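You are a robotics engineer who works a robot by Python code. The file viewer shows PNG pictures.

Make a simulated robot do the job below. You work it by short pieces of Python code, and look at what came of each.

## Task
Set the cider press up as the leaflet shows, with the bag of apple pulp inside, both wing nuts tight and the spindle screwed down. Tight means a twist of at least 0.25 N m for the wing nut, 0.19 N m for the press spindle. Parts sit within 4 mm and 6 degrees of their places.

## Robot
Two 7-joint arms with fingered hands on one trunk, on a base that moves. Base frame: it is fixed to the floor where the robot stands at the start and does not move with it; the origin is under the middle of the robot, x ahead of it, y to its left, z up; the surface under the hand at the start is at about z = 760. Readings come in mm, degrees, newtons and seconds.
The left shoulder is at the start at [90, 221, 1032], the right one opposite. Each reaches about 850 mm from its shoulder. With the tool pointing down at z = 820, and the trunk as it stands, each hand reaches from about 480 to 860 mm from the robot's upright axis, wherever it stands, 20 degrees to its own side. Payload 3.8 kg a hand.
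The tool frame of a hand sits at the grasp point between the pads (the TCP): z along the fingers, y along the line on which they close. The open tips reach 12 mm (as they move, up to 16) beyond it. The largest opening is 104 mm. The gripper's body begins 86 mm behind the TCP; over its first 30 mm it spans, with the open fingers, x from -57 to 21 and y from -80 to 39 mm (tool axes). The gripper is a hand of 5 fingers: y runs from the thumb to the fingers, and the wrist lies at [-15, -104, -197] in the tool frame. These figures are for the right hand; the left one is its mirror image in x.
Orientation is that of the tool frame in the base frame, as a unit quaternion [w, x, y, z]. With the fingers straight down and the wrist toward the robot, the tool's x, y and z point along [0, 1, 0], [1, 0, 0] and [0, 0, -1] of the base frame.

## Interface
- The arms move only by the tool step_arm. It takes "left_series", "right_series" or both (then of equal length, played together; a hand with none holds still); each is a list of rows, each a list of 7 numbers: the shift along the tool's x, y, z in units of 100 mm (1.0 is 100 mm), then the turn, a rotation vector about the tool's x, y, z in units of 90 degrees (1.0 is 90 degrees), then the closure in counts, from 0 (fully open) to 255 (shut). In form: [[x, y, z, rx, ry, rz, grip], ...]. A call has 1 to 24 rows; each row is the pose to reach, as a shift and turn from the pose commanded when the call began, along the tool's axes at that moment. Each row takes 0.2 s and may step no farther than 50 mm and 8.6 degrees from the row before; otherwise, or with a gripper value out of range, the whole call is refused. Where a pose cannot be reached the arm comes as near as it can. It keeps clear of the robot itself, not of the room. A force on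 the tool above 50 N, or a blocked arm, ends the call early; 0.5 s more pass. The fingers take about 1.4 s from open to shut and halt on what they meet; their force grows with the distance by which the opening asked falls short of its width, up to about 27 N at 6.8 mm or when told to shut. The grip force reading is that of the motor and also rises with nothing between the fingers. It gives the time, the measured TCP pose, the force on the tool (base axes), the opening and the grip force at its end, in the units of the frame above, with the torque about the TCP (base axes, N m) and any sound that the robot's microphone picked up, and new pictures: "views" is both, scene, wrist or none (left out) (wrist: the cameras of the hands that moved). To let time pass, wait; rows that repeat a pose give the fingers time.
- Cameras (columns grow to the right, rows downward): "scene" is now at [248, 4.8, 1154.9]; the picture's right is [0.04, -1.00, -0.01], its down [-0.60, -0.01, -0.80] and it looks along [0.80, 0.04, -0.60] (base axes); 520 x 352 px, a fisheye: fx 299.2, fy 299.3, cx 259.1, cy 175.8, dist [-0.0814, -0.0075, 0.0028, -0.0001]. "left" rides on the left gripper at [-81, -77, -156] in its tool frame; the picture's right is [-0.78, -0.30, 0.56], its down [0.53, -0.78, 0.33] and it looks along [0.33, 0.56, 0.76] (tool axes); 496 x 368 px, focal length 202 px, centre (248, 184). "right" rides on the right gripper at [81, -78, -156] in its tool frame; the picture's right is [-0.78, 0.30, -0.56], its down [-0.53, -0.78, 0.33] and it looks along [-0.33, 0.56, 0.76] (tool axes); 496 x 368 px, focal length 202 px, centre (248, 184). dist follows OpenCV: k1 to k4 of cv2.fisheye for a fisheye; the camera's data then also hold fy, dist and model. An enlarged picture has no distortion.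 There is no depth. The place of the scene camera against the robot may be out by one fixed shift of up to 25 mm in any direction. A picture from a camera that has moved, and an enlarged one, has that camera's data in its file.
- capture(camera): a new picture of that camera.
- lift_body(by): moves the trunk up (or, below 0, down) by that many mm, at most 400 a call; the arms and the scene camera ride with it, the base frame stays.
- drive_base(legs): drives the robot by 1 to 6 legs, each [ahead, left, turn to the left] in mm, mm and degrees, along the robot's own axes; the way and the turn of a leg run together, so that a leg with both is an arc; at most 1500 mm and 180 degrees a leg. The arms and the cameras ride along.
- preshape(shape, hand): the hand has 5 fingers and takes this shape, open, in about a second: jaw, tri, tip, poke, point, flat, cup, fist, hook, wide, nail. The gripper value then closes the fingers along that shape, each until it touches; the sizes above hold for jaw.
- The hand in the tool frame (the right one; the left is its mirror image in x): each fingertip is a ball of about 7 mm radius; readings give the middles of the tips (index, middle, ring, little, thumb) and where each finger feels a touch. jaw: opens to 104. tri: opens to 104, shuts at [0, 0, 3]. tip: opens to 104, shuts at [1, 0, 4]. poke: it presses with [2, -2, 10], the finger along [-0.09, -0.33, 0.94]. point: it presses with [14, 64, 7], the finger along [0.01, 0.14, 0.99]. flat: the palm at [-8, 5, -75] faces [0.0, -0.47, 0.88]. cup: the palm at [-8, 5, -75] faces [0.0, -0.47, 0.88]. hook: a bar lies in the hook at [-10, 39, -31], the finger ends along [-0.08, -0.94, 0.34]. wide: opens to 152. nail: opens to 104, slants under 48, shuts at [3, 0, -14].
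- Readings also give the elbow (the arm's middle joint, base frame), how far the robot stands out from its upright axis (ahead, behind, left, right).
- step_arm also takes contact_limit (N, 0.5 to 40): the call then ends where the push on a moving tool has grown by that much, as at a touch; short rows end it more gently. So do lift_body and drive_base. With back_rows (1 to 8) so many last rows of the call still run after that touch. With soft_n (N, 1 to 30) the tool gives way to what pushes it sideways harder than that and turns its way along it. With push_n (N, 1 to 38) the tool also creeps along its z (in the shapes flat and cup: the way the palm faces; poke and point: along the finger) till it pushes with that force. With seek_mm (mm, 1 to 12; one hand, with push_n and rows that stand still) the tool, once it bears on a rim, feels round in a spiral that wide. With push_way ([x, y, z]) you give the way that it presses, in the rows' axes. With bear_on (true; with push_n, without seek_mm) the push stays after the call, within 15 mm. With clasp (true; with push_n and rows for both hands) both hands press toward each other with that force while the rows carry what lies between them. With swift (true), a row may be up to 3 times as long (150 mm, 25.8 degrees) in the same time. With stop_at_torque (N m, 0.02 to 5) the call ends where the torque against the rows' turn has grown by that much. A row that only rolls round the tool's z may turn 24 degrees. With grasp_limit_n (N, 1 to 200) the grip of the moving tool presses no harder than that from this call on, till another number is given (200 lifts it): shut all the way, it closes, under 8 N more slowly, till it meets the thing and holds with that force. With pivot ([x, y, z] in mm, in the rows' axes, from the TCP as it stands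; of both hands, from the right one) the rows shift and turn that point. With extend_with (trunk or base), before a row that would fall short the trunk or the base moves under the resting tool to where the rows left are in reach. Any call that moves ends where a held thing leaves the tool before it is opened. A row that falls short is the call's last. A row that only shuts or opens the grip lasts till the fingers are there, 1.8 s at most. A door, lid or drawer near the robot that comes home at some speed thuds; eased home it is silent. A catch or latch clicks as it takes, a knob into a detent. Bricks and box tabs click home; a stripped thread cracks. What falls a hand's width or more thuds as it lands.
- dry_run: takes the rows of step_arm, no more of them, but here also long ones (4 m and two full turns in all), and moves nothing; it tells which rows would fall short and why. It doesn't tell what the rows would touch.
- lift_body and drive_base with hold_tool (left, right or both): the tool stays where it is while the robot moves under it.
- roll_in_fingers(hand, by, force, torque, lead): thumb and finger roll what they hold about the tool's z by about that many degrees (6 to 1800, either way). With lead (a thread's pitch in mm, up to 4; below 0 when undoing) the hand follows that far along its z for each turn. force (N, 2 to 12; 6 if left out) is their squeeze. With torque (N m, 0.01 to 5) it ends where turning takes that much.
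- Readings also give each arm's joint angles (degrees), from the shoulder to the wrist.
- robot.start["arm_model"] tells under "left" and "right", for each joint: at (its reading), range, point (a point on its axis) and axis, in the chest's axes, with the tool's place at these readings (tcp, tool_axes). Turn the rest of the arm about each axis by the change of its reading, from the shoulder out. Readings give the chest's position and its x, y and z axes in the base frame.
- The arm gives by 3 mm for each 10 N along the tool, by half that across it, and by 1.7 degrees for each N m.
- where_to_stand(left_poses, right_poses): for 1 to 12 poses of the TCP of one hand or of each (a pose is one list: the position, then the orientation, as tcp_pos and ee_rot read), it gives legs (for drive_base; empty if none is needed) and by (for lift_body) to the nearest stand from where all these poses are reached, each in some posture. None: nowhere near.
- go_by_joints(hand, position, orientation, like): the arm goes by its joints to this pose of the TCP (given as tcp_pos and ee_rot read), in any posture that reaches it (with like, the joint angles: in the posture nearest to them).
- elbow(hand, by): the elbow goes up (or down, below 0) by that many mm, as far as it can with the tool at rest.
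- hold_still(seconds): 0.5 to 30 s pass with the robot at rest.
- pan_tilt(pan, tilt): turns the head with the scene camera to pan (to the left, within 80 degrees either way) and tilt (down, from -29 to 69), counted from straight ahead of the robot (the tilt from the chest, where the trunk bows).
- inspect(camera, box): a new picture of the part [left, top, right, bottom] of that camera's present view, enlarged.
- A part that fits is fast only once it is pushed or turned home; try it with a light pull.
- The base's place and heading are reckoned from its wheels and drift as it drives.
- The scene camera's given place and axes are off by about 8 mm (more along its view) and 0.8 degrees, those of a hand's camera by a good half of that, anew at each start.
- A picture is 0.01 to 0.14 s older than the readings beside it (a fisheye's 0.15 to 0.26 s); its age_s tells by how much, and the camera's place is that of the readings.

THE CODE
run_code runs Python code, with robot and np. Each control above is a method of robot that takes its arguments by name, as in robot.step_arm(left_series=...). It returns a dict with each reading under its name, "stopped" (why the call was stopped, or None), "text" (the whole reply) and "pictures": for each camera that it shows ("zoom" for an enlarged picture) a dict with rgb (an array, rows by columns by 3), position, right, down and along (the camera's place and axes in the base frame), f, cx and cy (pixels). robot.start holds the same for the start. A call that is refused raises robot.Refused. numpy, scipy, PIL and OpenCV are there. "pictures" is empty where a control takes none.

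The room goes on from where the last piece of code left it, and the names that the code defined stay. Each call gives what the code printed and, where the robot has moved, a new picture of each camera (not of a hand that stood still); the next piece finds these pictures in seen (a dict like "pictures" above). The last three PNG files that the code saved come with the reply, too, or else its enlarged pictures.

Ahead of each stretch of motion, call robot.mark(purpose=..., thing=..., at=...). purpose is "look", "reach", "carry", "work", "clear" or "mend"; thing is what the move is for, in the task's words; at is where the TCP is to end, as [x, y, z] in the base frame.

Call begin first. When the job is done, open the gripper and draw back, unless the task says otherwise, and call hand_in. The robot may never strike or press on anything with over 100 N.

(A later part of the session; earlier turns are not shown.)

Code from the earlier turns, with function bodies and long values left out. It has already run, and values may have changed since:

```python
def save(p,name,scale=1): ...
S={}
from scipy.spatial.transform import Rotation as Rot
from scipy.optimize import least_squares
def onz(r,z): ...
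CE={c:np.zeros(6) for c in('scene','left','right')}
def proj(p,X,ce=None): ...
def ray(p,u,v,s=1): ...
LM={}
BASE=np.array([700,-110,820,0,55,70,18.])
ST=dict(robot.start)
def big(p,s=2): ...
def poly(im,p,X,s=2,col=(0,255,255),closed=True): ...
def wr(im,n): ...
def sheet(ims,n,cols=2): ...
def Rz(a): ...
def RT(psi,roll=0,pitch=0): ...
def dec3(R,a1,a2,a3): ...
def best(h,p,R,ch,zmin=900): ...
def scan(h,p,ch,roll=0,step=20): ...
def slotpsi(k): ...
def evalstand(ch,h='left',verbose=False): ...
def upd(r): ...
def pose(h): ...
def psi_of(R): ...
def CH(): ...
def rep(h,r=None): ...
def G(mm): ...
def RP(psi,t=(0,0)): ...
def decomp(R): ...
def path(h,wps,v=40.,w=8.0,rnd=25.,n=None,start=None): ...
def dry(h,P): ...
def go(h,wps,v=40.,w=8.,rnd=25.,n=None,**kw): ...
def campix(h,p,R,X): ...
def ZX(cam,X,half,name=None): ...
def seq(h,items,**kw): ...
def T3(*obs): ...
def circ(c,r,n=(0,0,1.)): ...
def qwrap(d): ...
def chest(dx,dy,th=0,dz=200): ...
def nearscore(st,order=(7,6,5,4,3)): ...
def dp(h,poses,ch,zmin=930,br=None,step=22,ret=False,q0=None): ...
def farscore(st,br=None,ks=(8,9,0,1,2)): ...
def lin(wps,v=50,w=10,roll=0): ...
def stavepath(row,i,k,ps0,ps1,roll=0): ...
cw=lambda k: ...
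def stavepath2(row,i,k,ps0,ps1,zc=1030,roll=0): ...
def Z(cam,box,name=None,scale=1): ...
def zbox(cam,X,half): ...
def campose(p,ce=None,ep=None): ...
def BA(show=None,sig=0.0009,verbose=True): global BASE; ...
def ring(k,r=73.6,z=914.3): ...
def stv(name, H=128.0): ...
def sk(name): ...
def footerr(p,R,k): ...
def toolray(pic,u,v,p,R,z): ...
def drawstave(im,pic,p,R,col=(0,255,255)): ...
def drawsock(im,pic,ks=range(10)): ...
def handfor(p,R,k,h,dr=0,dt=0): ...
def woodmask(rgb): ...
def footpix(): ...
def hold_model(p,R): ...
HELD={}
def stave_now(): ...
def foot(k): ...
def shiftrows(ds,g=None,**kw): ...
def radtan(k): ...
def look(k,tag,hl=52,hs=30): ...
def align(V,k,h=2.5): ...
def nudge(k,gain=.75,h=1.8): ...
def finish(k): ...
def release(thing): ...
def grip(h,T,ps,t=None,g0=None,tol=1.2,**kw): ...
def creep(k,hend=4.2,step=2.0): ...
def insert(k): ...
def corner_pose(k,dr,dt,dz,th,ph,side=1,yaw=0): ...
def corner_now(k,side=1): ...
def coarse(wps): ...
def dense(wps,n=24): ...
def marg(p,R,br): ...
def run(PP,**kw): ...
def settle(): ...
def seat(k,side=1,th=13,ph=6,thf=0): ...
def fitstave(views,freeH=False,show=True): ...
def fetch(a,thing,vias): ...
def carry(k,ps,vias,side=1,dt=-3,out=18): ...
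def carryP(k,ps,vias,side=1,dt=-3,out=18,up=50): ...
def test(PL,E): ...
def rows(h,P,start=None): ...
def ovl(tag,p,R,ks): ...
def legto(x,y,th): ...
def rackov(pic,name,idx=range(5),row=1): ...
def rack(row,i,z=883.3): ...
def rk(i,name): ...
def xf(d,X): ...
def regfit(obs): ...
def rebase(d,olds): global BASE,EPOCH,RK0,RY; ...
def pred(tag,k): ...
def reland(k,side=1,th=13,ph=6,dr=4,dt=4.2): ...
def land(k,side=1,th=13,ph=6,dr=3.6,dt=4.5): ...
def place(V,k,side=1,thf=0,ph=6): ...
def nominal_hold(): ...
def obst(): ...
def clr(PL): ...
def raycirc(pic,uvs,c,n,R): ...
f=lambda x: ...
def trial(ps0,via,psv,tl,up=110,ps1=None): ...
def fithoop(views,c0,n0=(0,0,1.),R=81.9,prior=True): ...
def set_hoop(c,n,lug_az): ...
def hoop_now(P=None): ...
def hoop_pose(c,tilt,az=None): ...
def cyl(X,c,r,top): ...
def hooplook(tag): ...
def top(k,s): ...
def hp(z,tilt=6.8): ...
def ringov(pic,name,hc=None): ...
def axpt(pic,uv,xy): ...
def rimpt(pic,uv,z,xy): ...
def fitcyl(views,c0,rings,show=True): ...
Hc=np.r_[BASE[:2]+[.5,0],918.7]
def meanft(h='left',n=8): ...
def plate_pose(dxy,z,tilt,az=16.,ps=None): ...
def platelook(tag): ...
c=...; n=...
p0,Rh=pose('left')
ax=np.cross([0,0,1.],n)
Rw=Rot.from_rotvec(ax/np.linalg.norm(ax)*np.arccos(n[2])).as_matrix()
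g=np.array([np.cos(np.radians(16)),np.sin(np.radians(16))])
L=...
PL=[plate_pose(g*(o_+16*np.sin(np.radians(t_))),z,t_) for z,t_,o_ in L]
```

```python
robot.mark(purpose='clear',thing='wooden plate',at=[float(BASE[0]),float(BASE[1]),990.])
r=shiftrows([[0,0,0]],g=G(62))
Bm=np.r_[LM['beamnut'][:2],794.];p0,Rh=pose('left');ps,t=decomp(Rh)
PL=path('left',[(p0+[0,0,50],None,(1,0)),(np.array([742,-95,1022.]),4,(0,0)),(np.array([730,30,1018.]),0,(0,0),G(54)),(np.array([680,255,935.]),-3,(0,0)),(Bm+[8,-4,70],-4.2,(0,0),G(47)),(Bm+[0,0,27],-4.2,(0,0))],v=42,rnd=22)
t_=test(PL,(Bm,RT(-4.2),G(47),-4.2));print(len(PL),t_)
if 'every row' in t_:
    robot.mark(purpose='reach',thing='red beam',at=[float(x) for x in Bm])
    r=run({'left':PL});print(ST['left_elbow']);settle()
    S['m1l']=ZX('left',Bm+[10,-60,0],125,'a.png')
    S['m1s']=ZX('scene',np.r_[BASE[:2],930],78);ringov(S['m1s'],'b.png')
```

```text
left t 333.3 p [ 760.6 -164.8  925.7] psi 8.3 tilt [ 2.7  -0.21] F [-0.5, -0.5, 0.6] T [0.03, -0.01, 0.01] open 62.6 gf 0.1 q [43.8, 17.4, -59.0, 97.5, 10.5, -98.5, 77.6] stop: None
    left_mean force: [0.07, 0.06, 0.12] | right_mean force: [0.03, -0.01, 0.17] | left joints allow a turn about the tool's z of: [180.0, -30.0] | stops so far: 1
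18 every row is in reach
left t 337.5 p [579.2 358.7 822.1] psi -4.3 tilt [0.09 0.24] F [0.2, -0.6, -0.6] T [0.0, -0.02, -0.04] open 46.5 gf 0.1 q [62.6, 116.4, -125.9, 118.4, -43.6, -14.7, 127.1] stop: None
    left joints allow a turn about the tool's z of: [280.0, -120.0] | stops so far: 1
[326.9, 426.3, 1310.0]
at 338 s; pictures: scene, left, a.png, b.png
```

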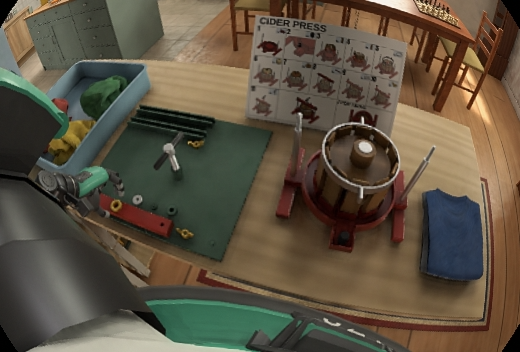

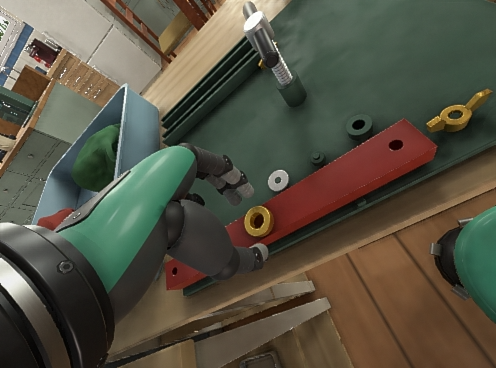

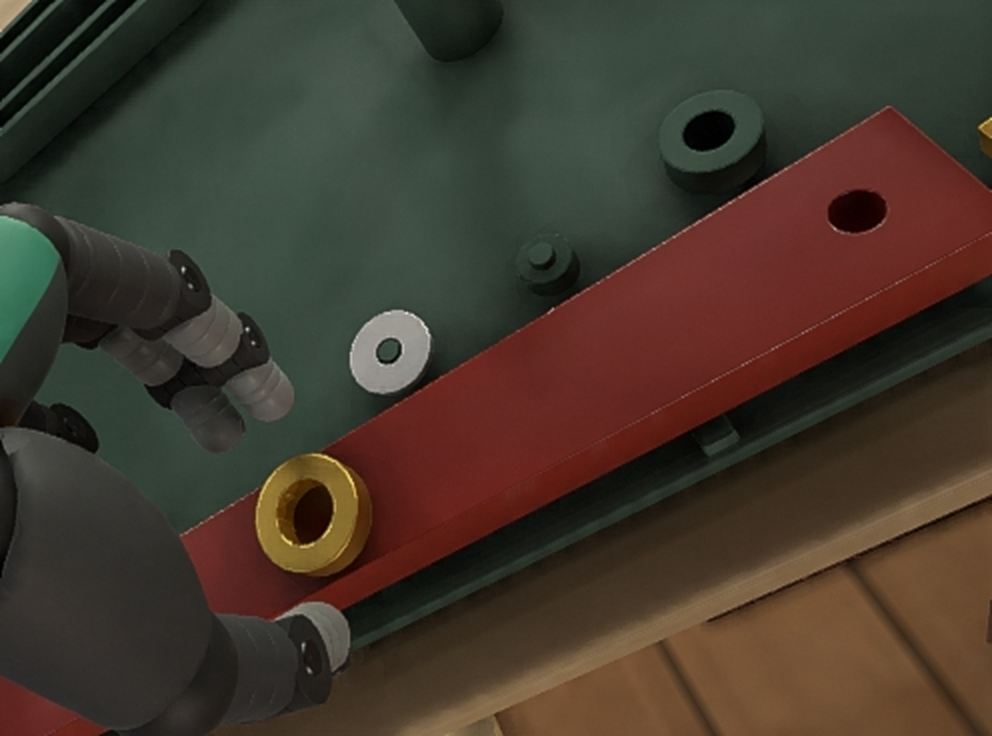

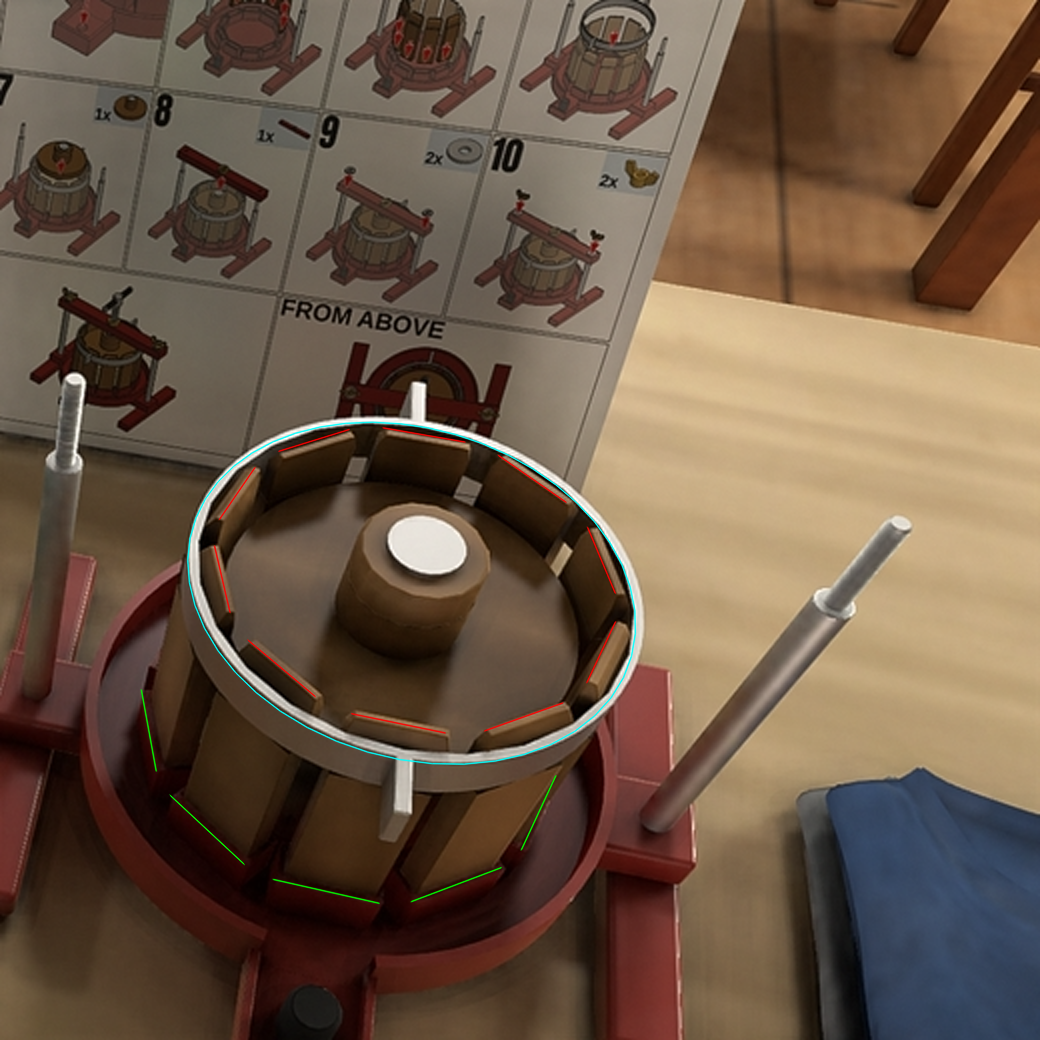

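```python
S['m1L']=Z('left',[145,248,205,294]);S['m1R']=Z('left',[350,110,450,184]);S['m1N']=Z('left',[226,165,310,245]);S['m1W']=Z('left',[415,75,495,145])
S['m1B']=ZX('scene',Bm+[0,-60,0],56)
sheet([big(S[k])[:, :] for k in('m1L','m1R')],'a.png',cols=1);sheet([big(S[k]) for k in('m1N','m1W')],'b.png',cols=1);save(S['m1B'],'c.png',2);print([S[k]['rgb'].shape for k in('m1L','m1R','m1N','m1W')])
```

```text
[(368, 496, 3), (368, 496, 3), (368, 496, 3), (368, 496, 3)]
at 338 s; pictures: a.png, b.png, c.png
```

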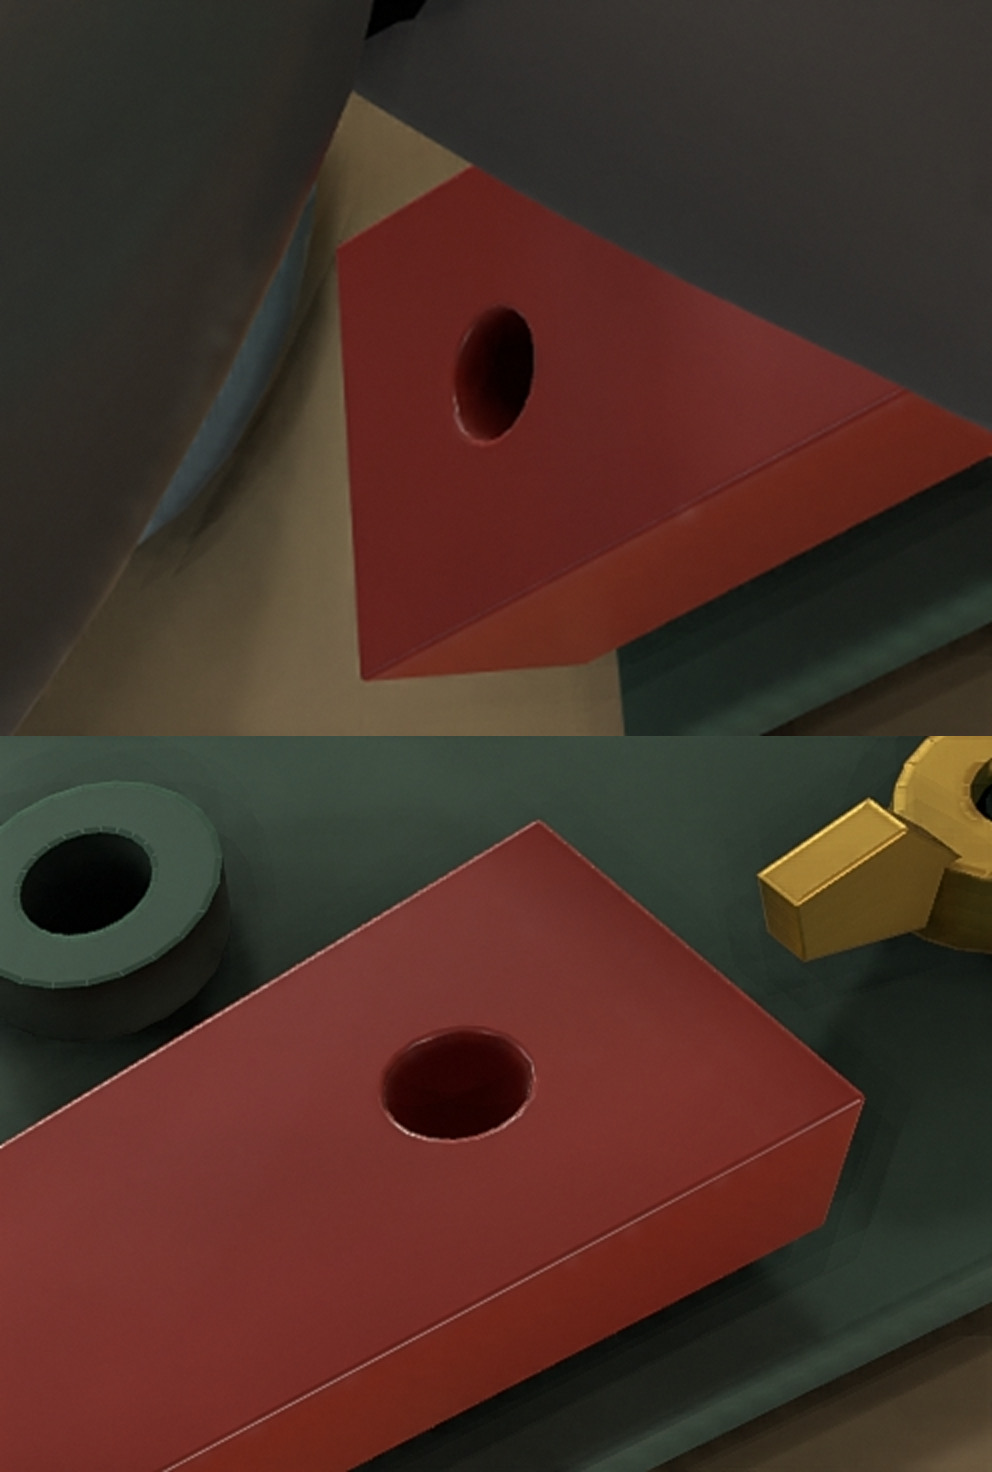

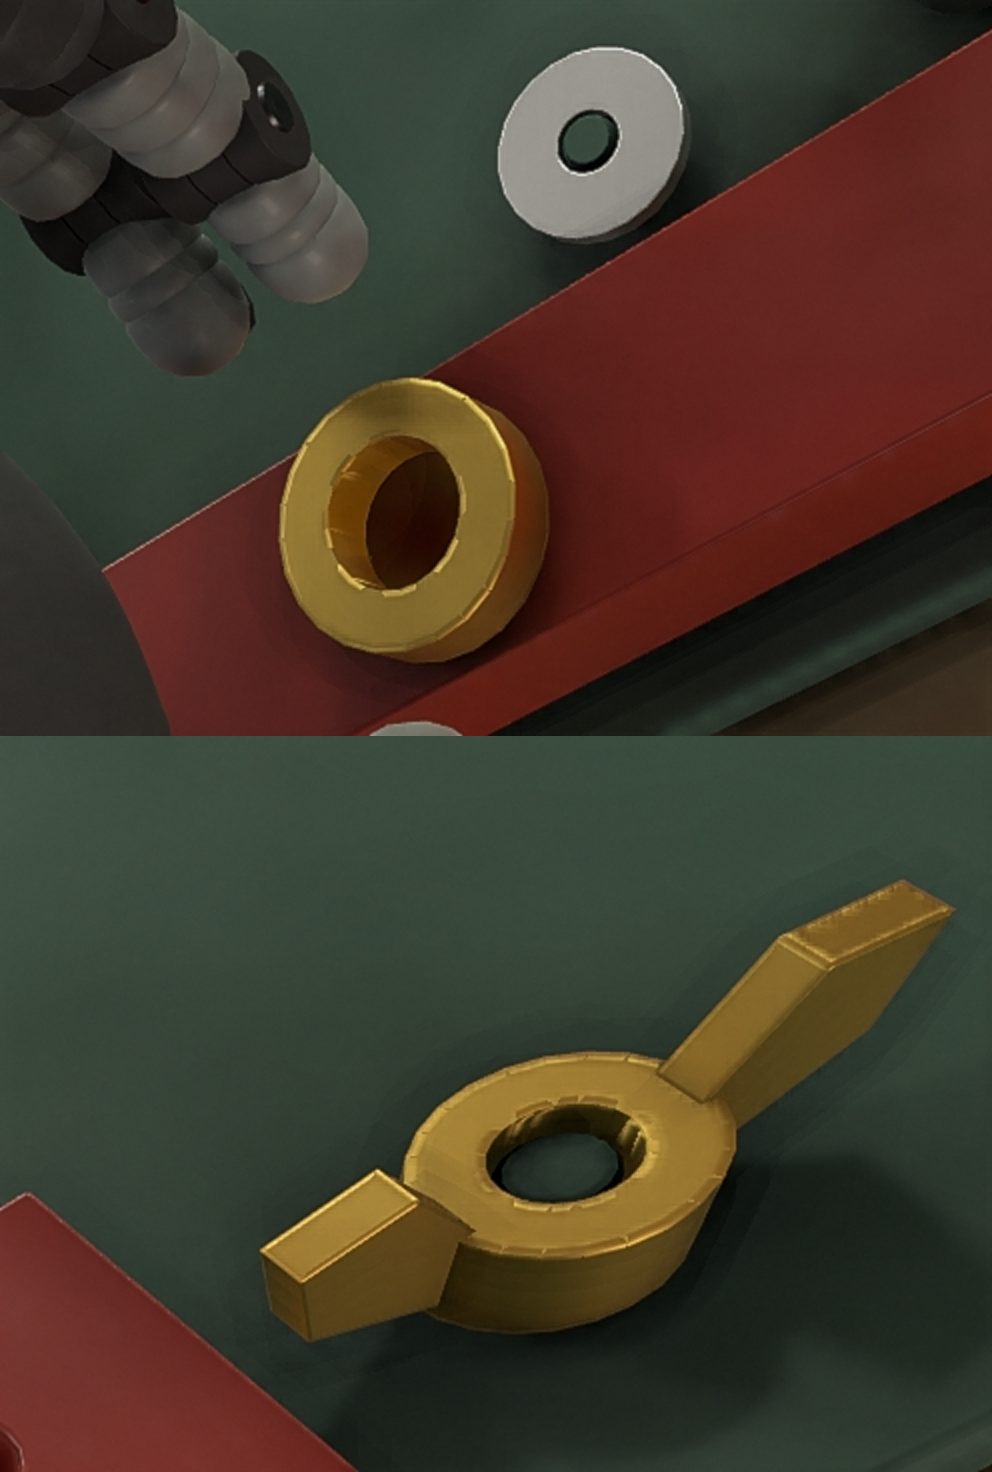

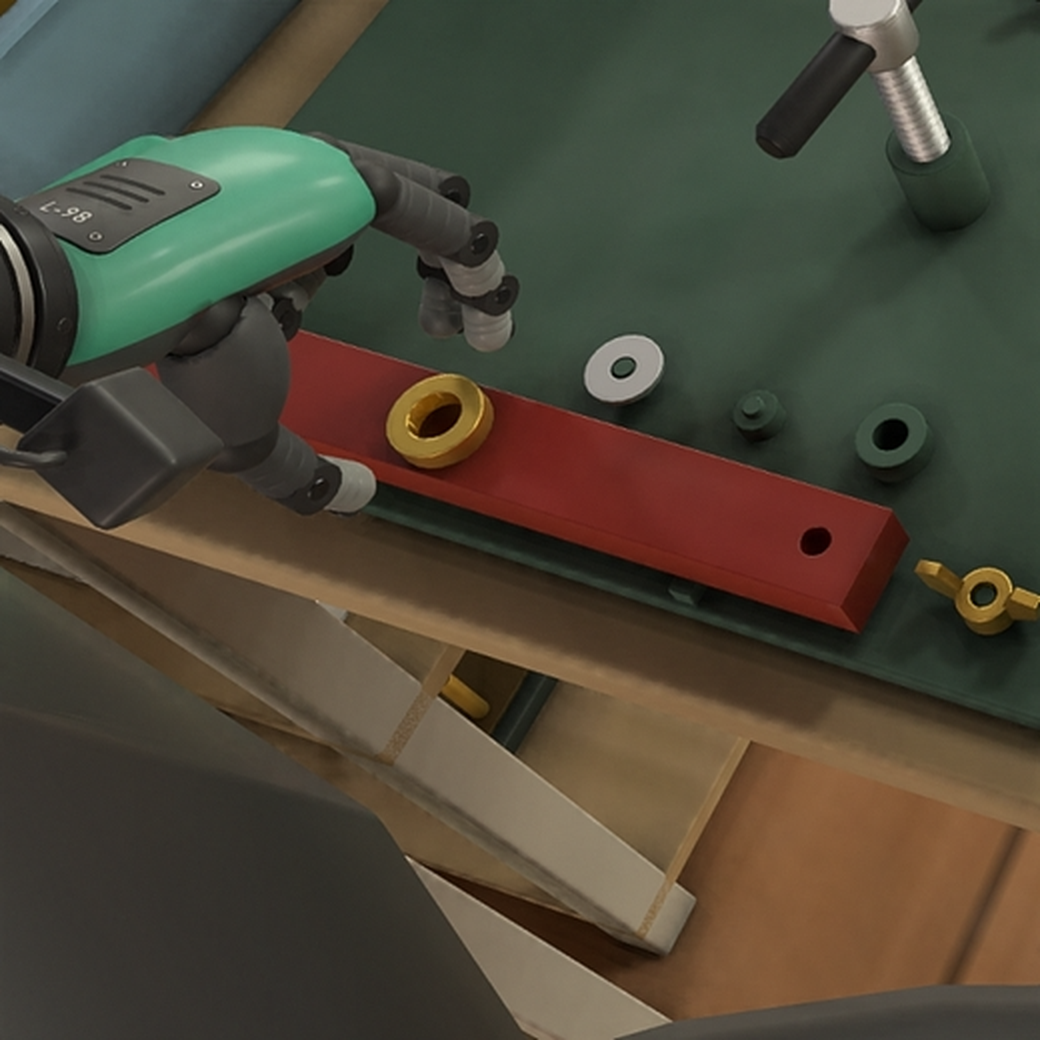

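```python
def P(n,u,v,z): return onz(ray(S[n],u,v,2),z)
def vert(n,u,v,X): return axpt(S[n],(u,v),X[:2])[0]
T3(('m1R',458,349),('m1B',816,541));T3(('m1N',397,515),('m1B',436,414));T3(('m1N',589,142),('m1B',623,368));T3(('m1W',567,418),('m1B',986,592));T3(('m1R',540,85),('m1B',893,508))
for z in(797,798,799):
    a,b=P('m1L',494,374,z),P('m1R',458,349,z);print(z,a,b,np.linalg.norm(a-b),np.degrees(np.arctan2(*(a-b)[1::-1])),(a+b)/2)
z=798;cs=[P('m1L',337,246,z),P('m1L',363,679,z),P('m1R',540,85,z),P('m1R',864,364,z)];print(np.array(cs),np.linalg.norm(cs[0]-cs[1]),np.linalg.norm(cs[2]-cs[3]),np.linalg.norm(cs[0]-cs[2]),'bottom',vert('m1L',587,663,cs[1]),vert('m1R',825,487,cs[3]))
D=lambda n,a,b,z:np.linalg.norm(P(n,*a,z)-P(n,*b,z))
print('hole',D('m1R',(379,358),(537,340),z),D('m1R',(465,290),(450,408),z),'nut',P('m1N',397,515,806),D('m1N',(281,530),(514,505),806),D('m1N',(329,520),(463,505),806))
print('washer',P('m1N',589,142,778.5),D('m1N',(499,160),(683,122),778.5),D('m1N',(608,48),(572,238),778.5),D('m1N',(558,147),(619,135),778.5))
print('hub',P('m1W',567,418,779.5),D('m1W',(405,435),(733,400),779.5),D('m1W',(487,425),(647,408),779.5))
for zw in(788,790,792): print(zw,[P('m1W',*uv,zw)[:2].round(1) for uv in[(377,433),(417,462),(302,546),(262,515),(783,200),(830,231),(955,173),(903,144)]])
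```

```text
[571.21 220.41 798.83] [0.18 0.18]
[581.79 354.37 806.69] [0.64 0.64]
[622.55 320.99 779.9 ] [0.17 0.17]
[573.61 169.86 779.36] [0.43 0.43]
[586.84 201.44 798.52] [0.43 0.43]
797 [593.03 490.28 797.  ] [571.79 219.81 797.  ] 271.30466651584686 85.51028019523767 [582.41 355.05 797.  ]
798 [592.49 489.11 798.  ] [571.37 220.15 798.  ] 269.79364754051517 85.51028019523766 [581.93 354.63 798.  ]
799 [591.94 487.94 799.  ] [570.94 220.48 799.  ] 268.2826285651834 85.51028019523766 [581.44 354.21 799.  ]
[[610.79 505.55 798.  ]
 [577.21 507.96 798.  ]
 [586.63 201.23 798.  ]
 [553.21 204.   798.  ]] 33.66915913524518 33.533107356126656 305.28141466524056 bottom 776.5452316830593 777.0512857835197
hole 10.287105439191114 10.611828058117815 nut [581.46 354.32 806.  ] 29.61636965046737 17.050472828903903
washer [623.27 321.21 778.5 ] 25.794370218904213 25.7853221228424 8.558578287186148
hub [573.09 170.   779.5 ] 17.641476326914674 8.60676940404426
788 [array([576.8, 182. ]), array([573.2, 182.3]), array([572.6, 191.2]), array([576.4, 190.9]), array([574.7, 155.9]), array([570.8, 156.3]), array([569.4, 149.7]), array([573.3, 149.4])]
790 [array([576. , 183.1]), array([572.4, 183.3]), array([571.8, 192.1]), array([575.6, 191.9]), array([573.8, 157.2]), array([570. , 157.6]), array([568.6, 151.1]), array([572.4, 150.8])]
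792 [array([575.1, 184.1]), array([571.5, 184.3]), array([570.9, 193.1]), array([574.7, 192.8]), array([573. , 158.5]), array([569.2, 158.9]), array([567.9, 152.5]), array([571.6, 152.2])]
at 338 s; pictures: none, as the robot has not moved
```

```python
Bm=np.array([583.3,354.4,792.5])
r=seq('left',[(Bm+[0,0,z],-4.5,None,G(46)) for z in(16,6,0)])
r=grip('left',Bm,-4.5,g0=G(44),tol=1.8,grasp_limit_n=200);print(ST['left_fingertips'])
if ST['left_grip_force']>15:
    robot.mark(purpose='carry',thing='red beam',at=[float(BASE[0]),float(BASE[1]),963.])
    r=shiftrows([[0,0,3],[1,-1,12],[3,-3,26],[5,-5,36]]);settle();print(ST['left_fingertips'],ST['left_mean force'],ST['left_ft_torque'])
    S['m2l']=robot.capture(camera='left')['pictures']['left']
```

```text
left t 339.0 p [585.8 352.8 794.7] psi -4.2 tilt [-0.01 -0.16] F [0.5, 0.6, 0.2] T [0.02, 0.02, 0.01] open 46.5 gf 0.0 q [68.9, 111.0, -133.5, 113.8, -47.2, -17.1, 131.6] stop: None
    left joints allow a turn about the tool's z of: [10.0, -120.0] | stops so far: 1
left t 341.2 p [582.8 355.5 791.9] psi -4.8 tilt [-0.17 -0.16] F [0.1, -1.6, 0.8] T [-0.01, 0.03, 0.01] open 23.7 gf 27.0 q [67.1, 110.9, -132.5, 113.7, -50.9, -17.1, 135.1] stop: None
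    left_mean force: [-0.29, -0.17, 0.22] | left_touch: [[-9.3, 15.2, 4.2], [10.1, 15.2, 4.0], -, -, [0.3, -19.1, 3.0]] | right_mean force: [0.01, -0.06, -0.26] | left joints allow a turn about the tool's z of: [0.0, -120.0] | stops so far: 1
[[-9.4, 19.2, 4.5], [9.4, 19.0, 3.6], [25.0, -6.9, -61.7], [35.3, -6.9, -65.4], [-0.1, -22.9, 3.0]]
left t 342.5 p [587.8 348.8 828.4] psi -4.8 tilt [-0.17 -0.16] F [0.3, -0.4, -6.6] T [-0.01, -0.01, -0.02] open 23.5 gf 27.1 q [57.6, 115.8, -120.4, 120.4, -41.2, -15.5, 126.7] stop: None
    left_touch: [[-8.4, 14.7, 4.0], [10.5, 15.1, 3.9], -, -, [0.1, -18.5, 2.8]] | left joints allow a turn about the tool's z of: [290.0, -120.0] | stops so far: 1
[[-7.9, 18.9, 4.0], [9.4, 19.0, 3.6], [25.0, -4.4, -64.8], [36.9, -6.0, -70.4], [-0.1, -22.9, 3.0]] [-0.2, 0.02, -6.26] [0.02, -0.03, 0.03]
at 343 s; pictures: scene, left
```

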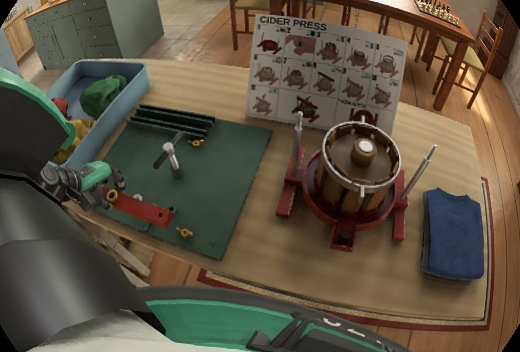

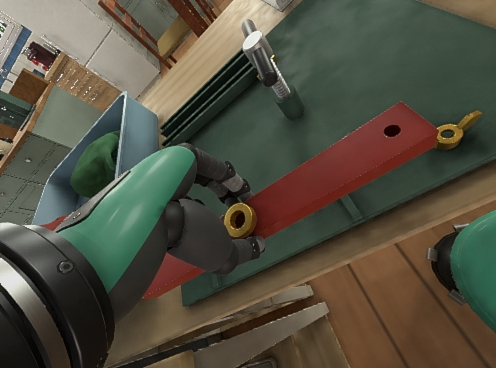

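```python
BP={'hR':(0,-135,0),'hL':(0,135,0),'nut':(0,0,8.3),'fR':(16.8,-152.7,0),'nR':(-16.8,-152.7,0),'nRb':(-16.8,-152.7,-21.3),'fRb':(16.8,-152.7,-21.3),'fL':(16.8,152.7,0),'nL':(-16.8,152.7,0),'nLb':(-16.8,152.7,-21.3),'uR':(0,-135,-21.3),'uL':(0,135,-21.3)}
BP={k:np.array(v,float) for k,v in BP.items()}
S['m2R']=Z('left',[355,90,455,164]);S['m2L']=Z('left',[125,195,285,314]);S['m2s']=ZX('scene',pose('left')[0]+[0,-60,0],56)
sheet([big(S[k]) for k in('m2L','m2R')],'a.png',cols=1);save(S['m2s'],'b.png',2)
```

```text
at 343 s; pictures: a.png, b.png
```

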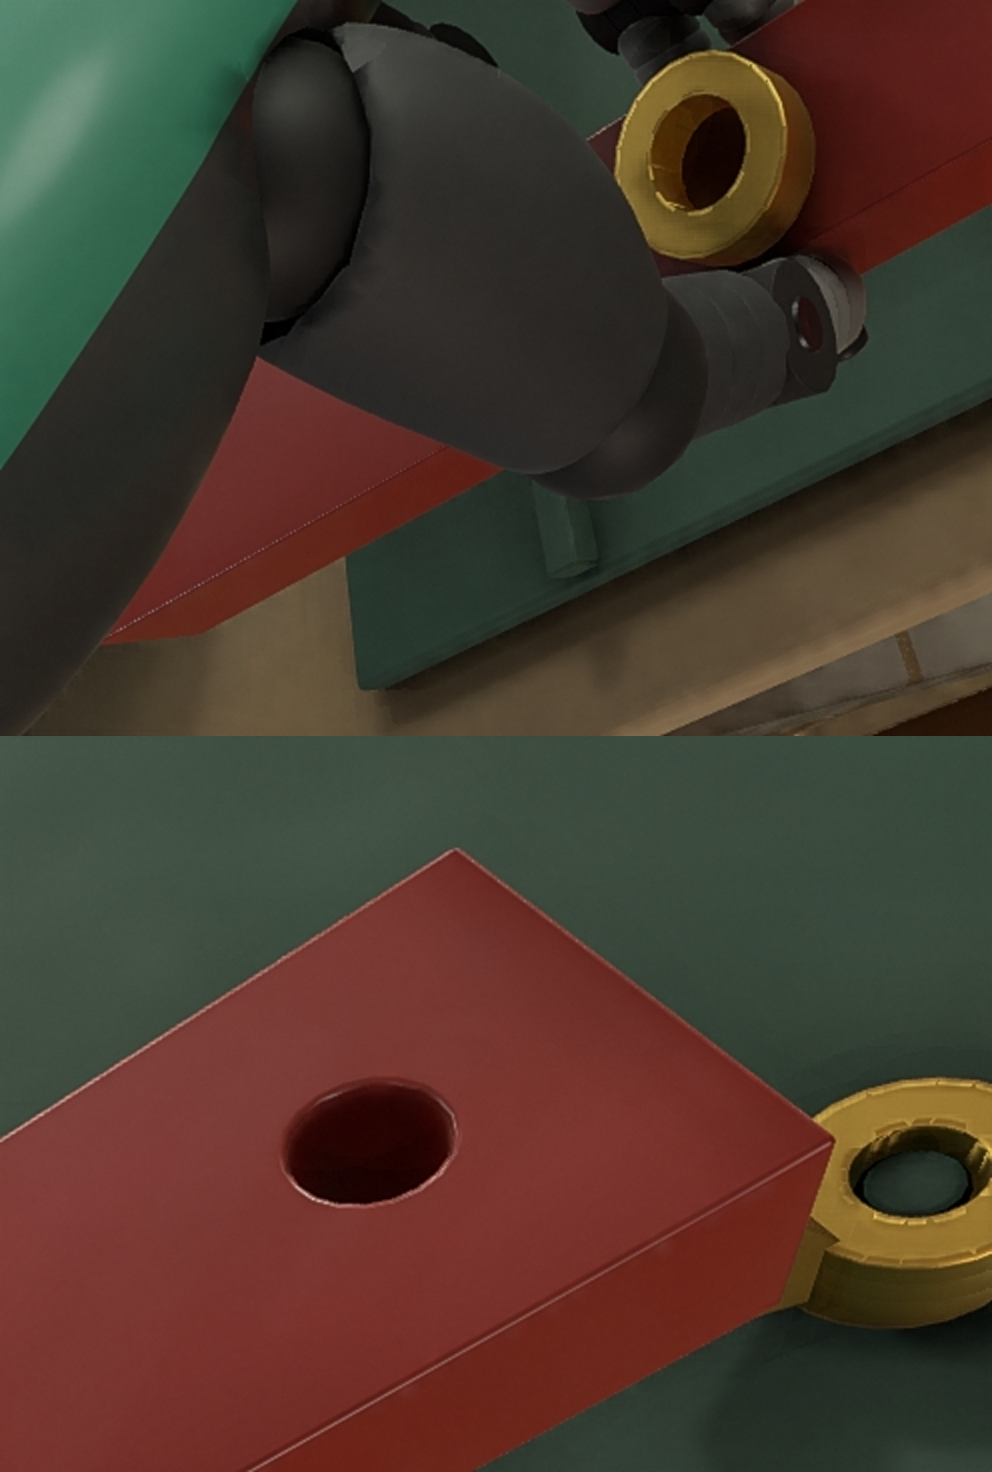

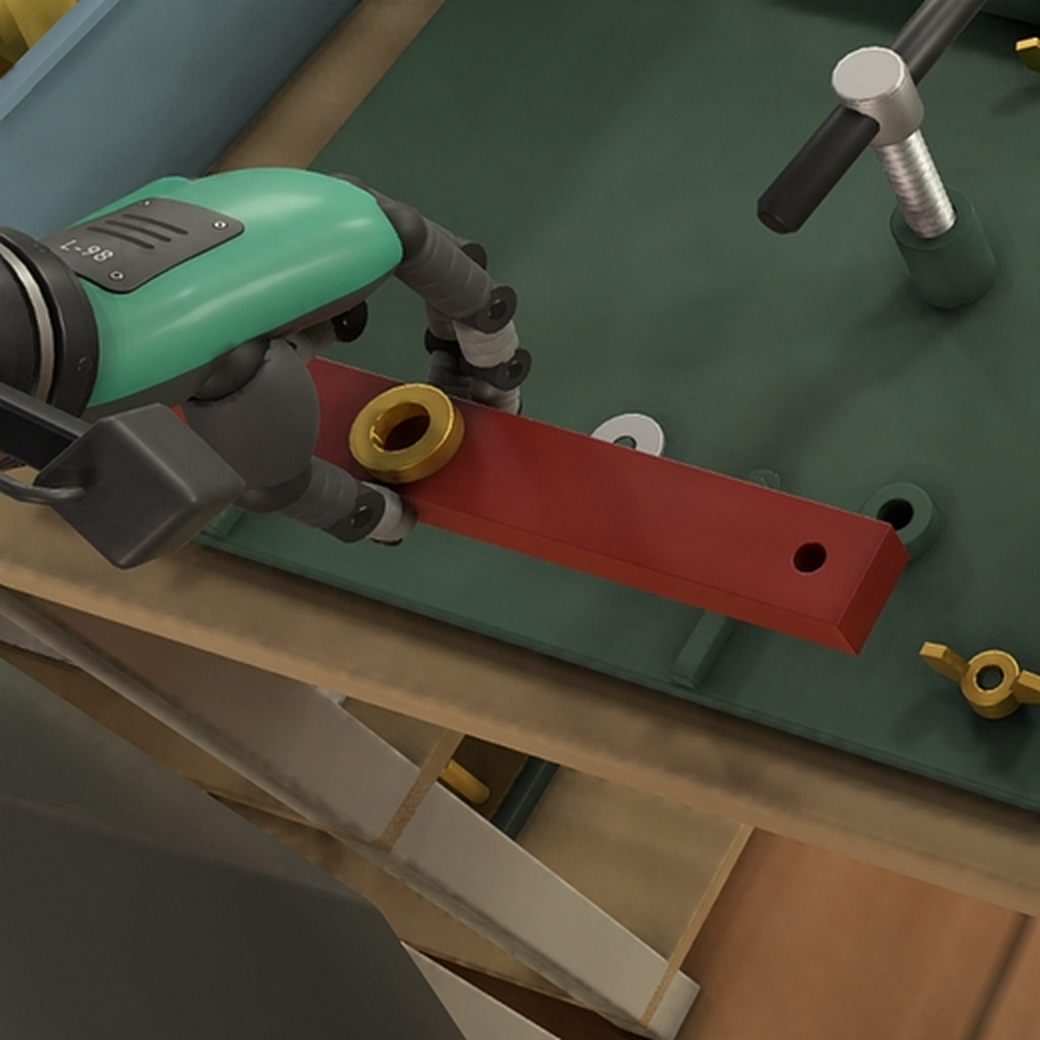

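```python
def fitrigid(M,groups,c0,R0_,sp=1.0,sr=.002,show=True,prior=None):
    n=len(groups)
    def un(x): return c0+x[:3],Rot.from_rotvec(x[3:6]).as_matrix()@R0_
    def f(x):
        c,R=un(x);r=[]
        for j,g in enumerate(groups):
            d=x[6+6*j:12+6*j];r+=[d[:3]/sp,d[3:]/sr]
            for pic,a,b in g:
                X=np.array([c+R@M[k] for k in a]+[q for q,_ in b]);uv=np.array(list(a.values())+[q for _,q in b],float)/2
                sg=max(.8,pic['f']*.0007);e=(proj(pic,X,CE[pic['cam']]+d)-uv)/sg;e=e/(1+(e**2).sum(1,keepdims=True)/6)**.25;r.append(e.ravel())
        if prior: r.append(prior(c,R))
        return np.concatenate(r)
    o=least_squares(f,np.zeros(6+6*n),x_scale=np.r_[1,1,1,.01,.01,.01,np.tile([1,1,1,.002,.002,.002],n)]);c,R=un(o.x)
    if show: print('c',c,'rpy',Rot.from_matrix(R).as_euler('xyz',degrees=True),'rms %.2f max %.1f'%(np.sqrt(np.mean(o.fun**2)),np.abs(o.fun).max()),[o.x[6+6*j:9+6*j].round(1) for j in range(n)])
    return c,R
p0,Rh=pose('left')
c,R=fitrigid(BP,[[(S['m2L'],{'nut':(702,153),'nLb':(196,635)},[]),(S['m2R'],{'hR':(370,405),'fR':(457,112),'nR':(835,404),'nRb':(778,569)},[])],[(S['m2s'],{'nut':(403,428),'hR':(809,557),'fR':(891,523),'nR':(836,624),'nRb':(859,655),'fRb':(910,553)},[])]],p0+[0,0,6],Rz(-4.5))
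hold_model(c,R);print(HELD['p'])
def obj_pose(c,Rw):
    Rh=Rw@HELD['R'].T;a,t=decomp(Rh);return (np.array(c,float)-Rh@HELD['p'],Rh,255.,a)
PLt=LM['postLtop'].copy();PRt=np.r_[LM['postRsh'][:2],989.];print(PLt,PRt,(PLt+PRt)/2-BASE[:3],np.linalg.norm(PLt-PRt))
yb=np.degrees(np.arctan2(*(PLt-PRt)[1::-1]))-90;Cb=(PLt+PRt)/2;print(yb)
A=obj_pose(np.r_[Cb[:2],989+21.3+11],Rz(yb));tA=decomp(A[1])[1];print(A[0],A[3],tA)
PL=path('left',[(np.array([622,335,925.]),-4.5,(0,0)),(np.array([735,190,1022.]),-3.5,(0,0)),(np.array([758,100,1036.]),-3,tA),(A[0]+[0,10,16],A[3],tA),(A[0],A[3],tA)],v=34,rnd=30)
BPT=np.array([[x,y,-21.3] for x in(-17,0,17) for y in np.linspace(-153,153,52)]);cl=[]
for q in PL:
    cc,RR=hoop_now(q[:2]);X=cc+BPT@RR.T;cl.append([round(v) for v in(cyl(X,PLt,5,989),cyl(X,PRt,5,989),min(cyl(X,(x,244),10,880) for x in range(676,765,8)))])
print(len(PL),test(PL,obj_pose(np.r_[Cb[:2],968],Rz(yb))),np.array(cl).T)
```

```text
c [585.63 350.2  835.18] rpy [ 0.97 -0.76 -3.92] rms 0.77 max 2.1 [array([-0.2, -0.4,  0.6]), array([-0.1,  0.5, -0.6])]
[ 1.17 -2.65 -6.79]
[763.84 -29.23 988.65] [ 752.88 -299.43  989.  ] [ -0.74   0.05 166.55] 270.42374430008357
-2.3223360133491724
[ 760.87 -165.77 1014.51] -3.1848243722024465 [ 0.57 -1.14]
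22 every row is in reach [[274 264 254 238 211 182 153 125  97  69  42  27  31  32  31  31  30  29  28  27  21  11]
 [513 506 498 484 460 434 409 384 359 334 306 275 244 213 181 149 117  86  56  32  21  11]
 [ 65  54  43  43  50  64  80  95 111 125 133 137 141 141 147 159 176 198 222 247 268 273]]
at 343 s; pictures: scene
```

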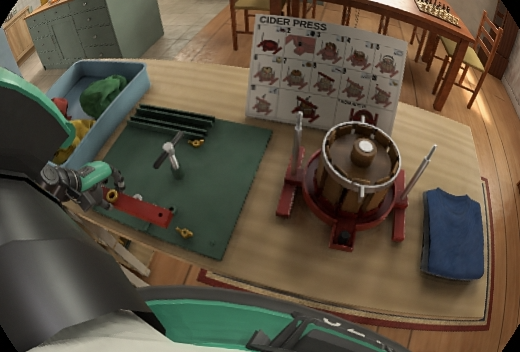

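```python
r=run({'left':PL});settle();print(ST['left_elbow'],ST['left_fingertips'])
def beamlook(tag):
    cc,RR=hoop_now()
    S[tag+'sL']=ZX('scene',cc+RR@[0,135,-25],24);S[tag+'sR']=ZX('scene',cc+RR@[0,-135,-25],24)
    S[tag+'lR']=ZX('left',cc+RR@[0,-135,-25],62);S[tag+'lN']=ZX('left',cc+RR@[0,55,-12],85)
    S[tag+'rR']=ZX('right',cc+RR@[0,-135,-25],22);S[tag+'rL']=ZX('right',cc+RR@[0,135,-25],22)
    sheet([big(S[tag+'sL']),big(S[tag+'sR'])],'a.png',cols=2);sheet([big(S[tag+'lR']),big(S[tag+'lN'])],'b.png',cols=1);sheet([big(S[tag+'rR']),big(S[tag+'rL'])],'c.png',cols=1)
beamlook('m3')
```

```text
left t 349.7 p [ 761.7 -164.6 1012.7] psi -3.2 tilt [ 0.54 -0.91] F [-0.1, -0.2, -6.3] T [-0.03, 0.01, 0.01] open 21.9 gf 26.4 q [62.8, 27.1, -69.2, 107.1, 30.2, -96.5, 78.4] stop: None
    left_touch: [[-8.1, 15.5, 3.4], [7.3, 15.5, 3.3], -, -, [0.3, -17.9, 2.6]] | left joints allow a turn about the tool's z of: [220.0, -110.0] | stops so far: 1
[621.2, 181.0, 1147.8] [[-8.4, 21.0, 3.4], [8.1, 19.3, 3.8], [25.3, -3.6, -64.9], [36.9, -6.0, -70.4], [-0.1, -22.9, 3.0]]
at 350 s; pictures: scene, left, b.png, c.png
```

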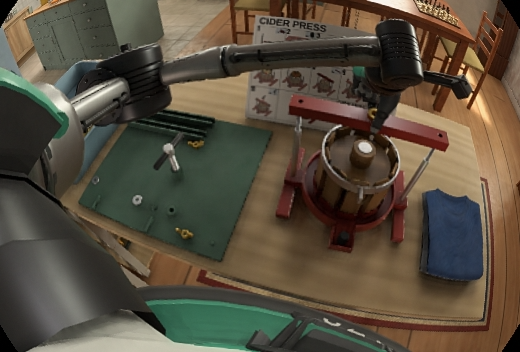

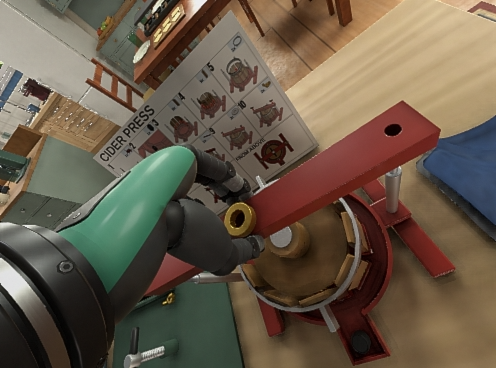

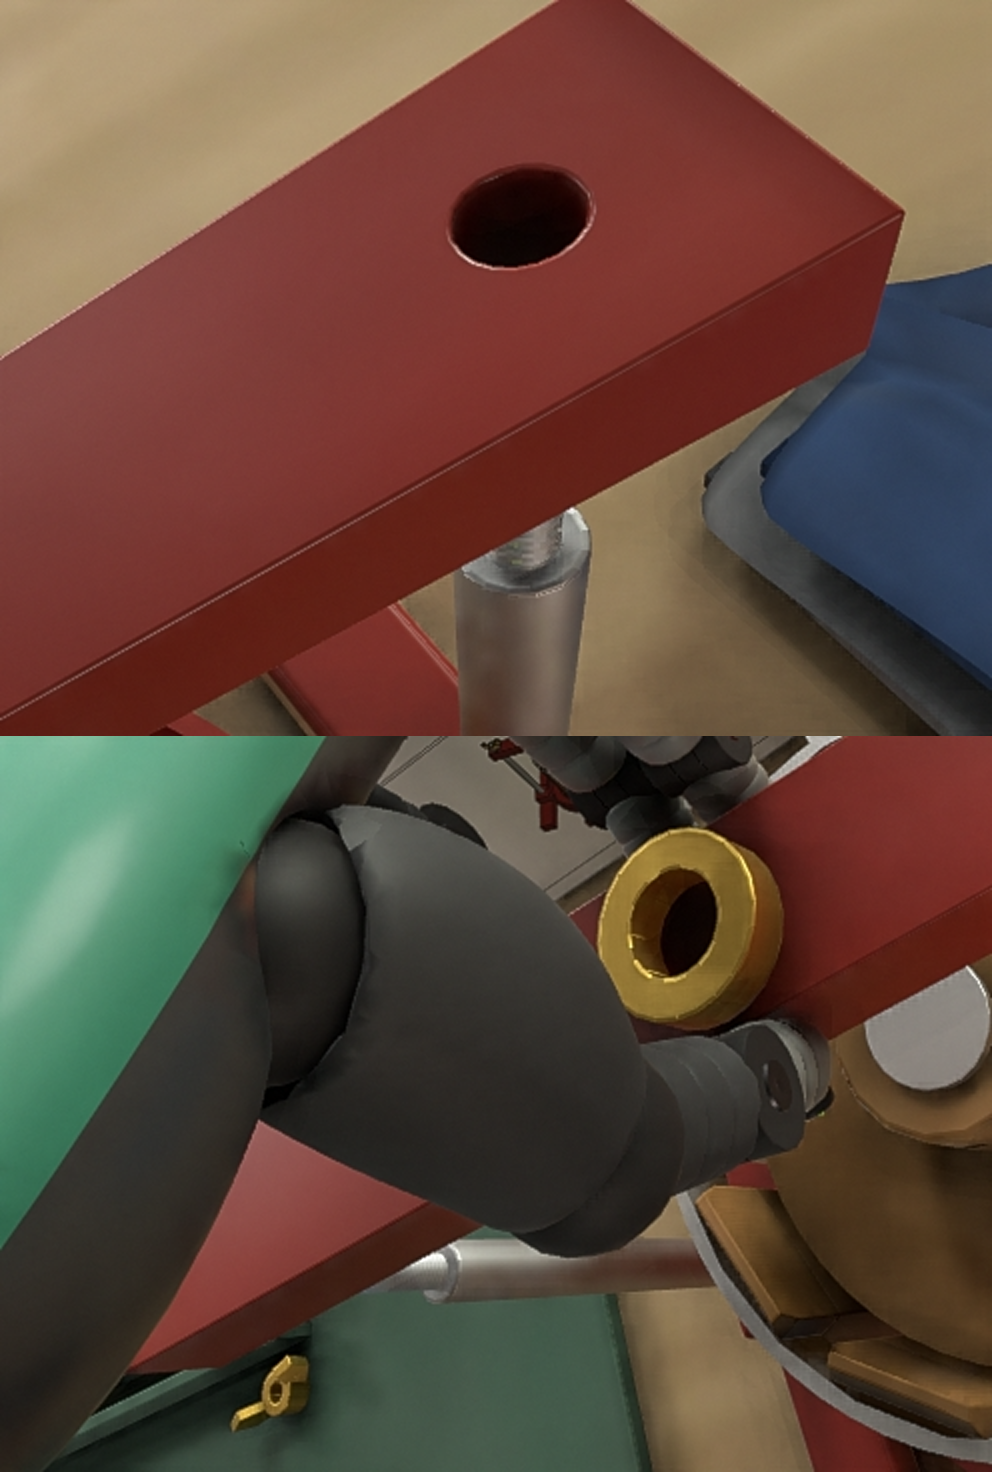

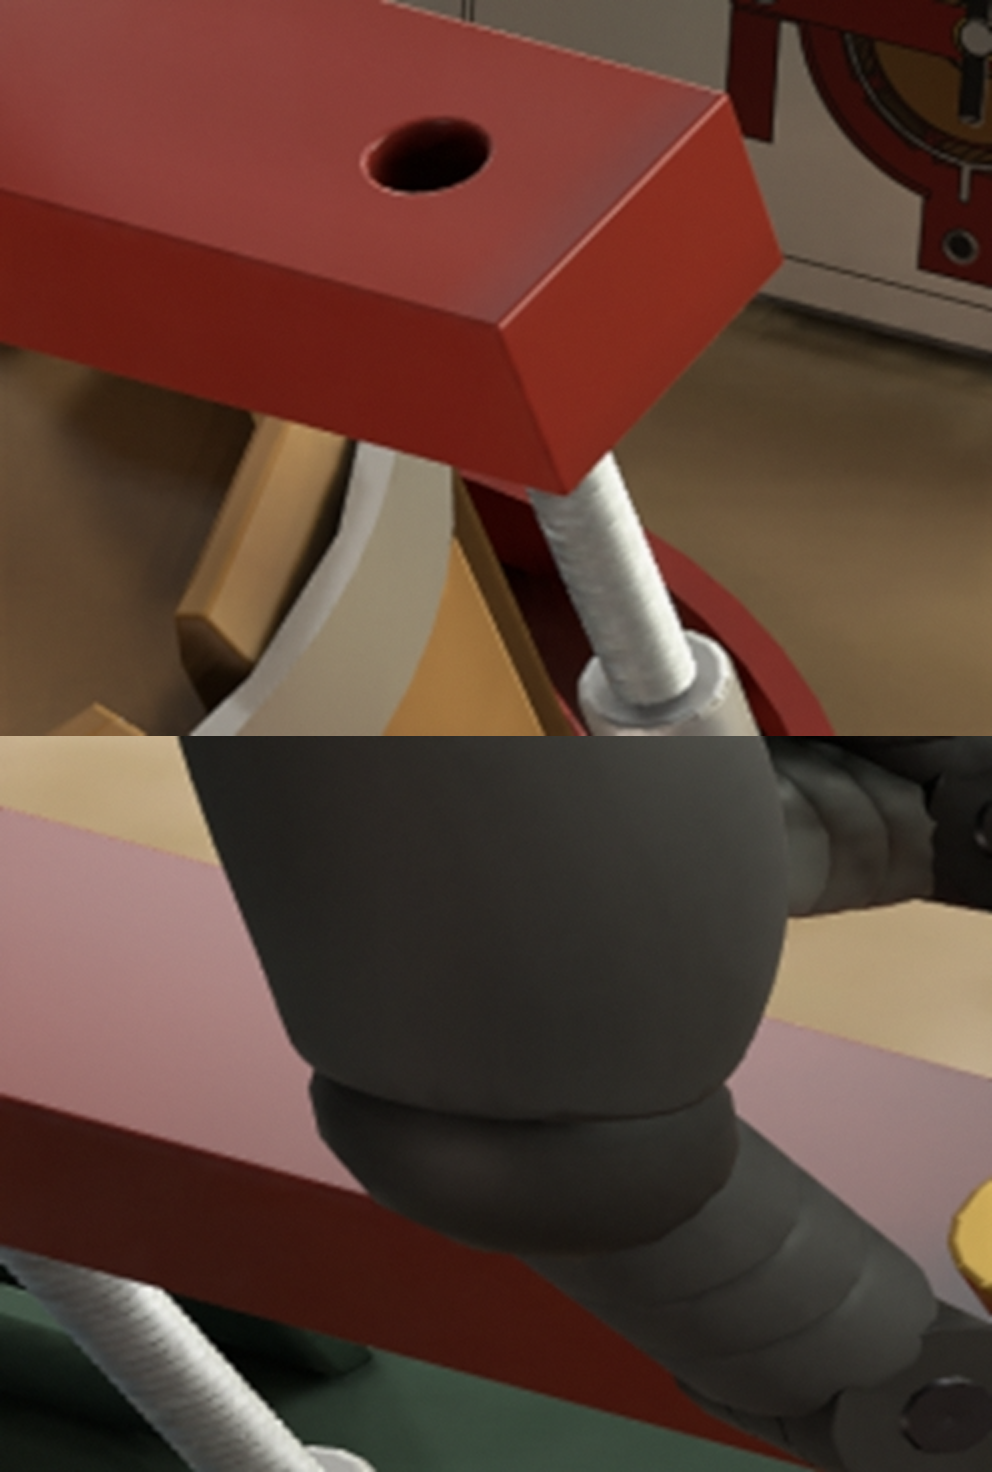

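```python
save(S['m3sL'],'a.png',2);save(S['m3sR'],'b.png',2)
cc,RR=hoop_now()
for k in('sL','sR','lR','lN','rR','rL'):
    pic=S['m3'+k];f=lambda X:tuple(int(round(x)) for x in proj(pic,X)*2)
    print(k,{a:f(cc+RR@BP[a]) for a in BP if a[0]!='u' and 0<f(cc+RR@BP[a])[0]<1040 and 0<f(cc+RR@BP[a])[1]<1040},'shL',f(np.r_[PLt[:2],947]),'shR',f(np.r_[PRt[:2],947]),'tL',f(PLt),'tR',f(PRt))
```

```text
sL {'hL': (524, 396), 'fL': (417, 289), 'nL': (362, 459), 'nLb': (351, 582)} shL (483, 794) shR (2492, 1170) tL (509, 581) tR (2666, 962)
sR {'hR': (586, 418), 'fR': (724, 348), 'nR': (763, 546), 'nRb': (657, 659), 'fRb': (623, 464)} shL (-1621, 423) shR (301, 783) tL (-1596, 220) tR (467, 584)
lR {'hR': (502, 237), 'nR': (875, 236), 'nRb': (829, 364), 'fRb': (560, 138)} shL (-1049, 1404) shR (517, 549) tL (-1246, 1410) tR (521, 390)
lN {'hL': (153, 540), 'nut': (669, 199), 'fL': (96, 488), 'nL': (97, 668), 'nLb': (197, 657)} shL (437, 534) shR (1579, -89) tL (293, 538) tR (1582, -206)
rR {'hR': (428, 180), 'fR': (723, 114), 'nR': (504, 358), 'nRb': (569, 516), 'fRb': (777, 273)} shL (-1919, -18) shR (645, 689) tL (-2219, -345) tR (529, 412)
rL {} shL (287, 756) shR (2824, 1455) tL (-9, 433) tR (2710, 1181)
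at 350 s; pictures: a.png, b.png
```

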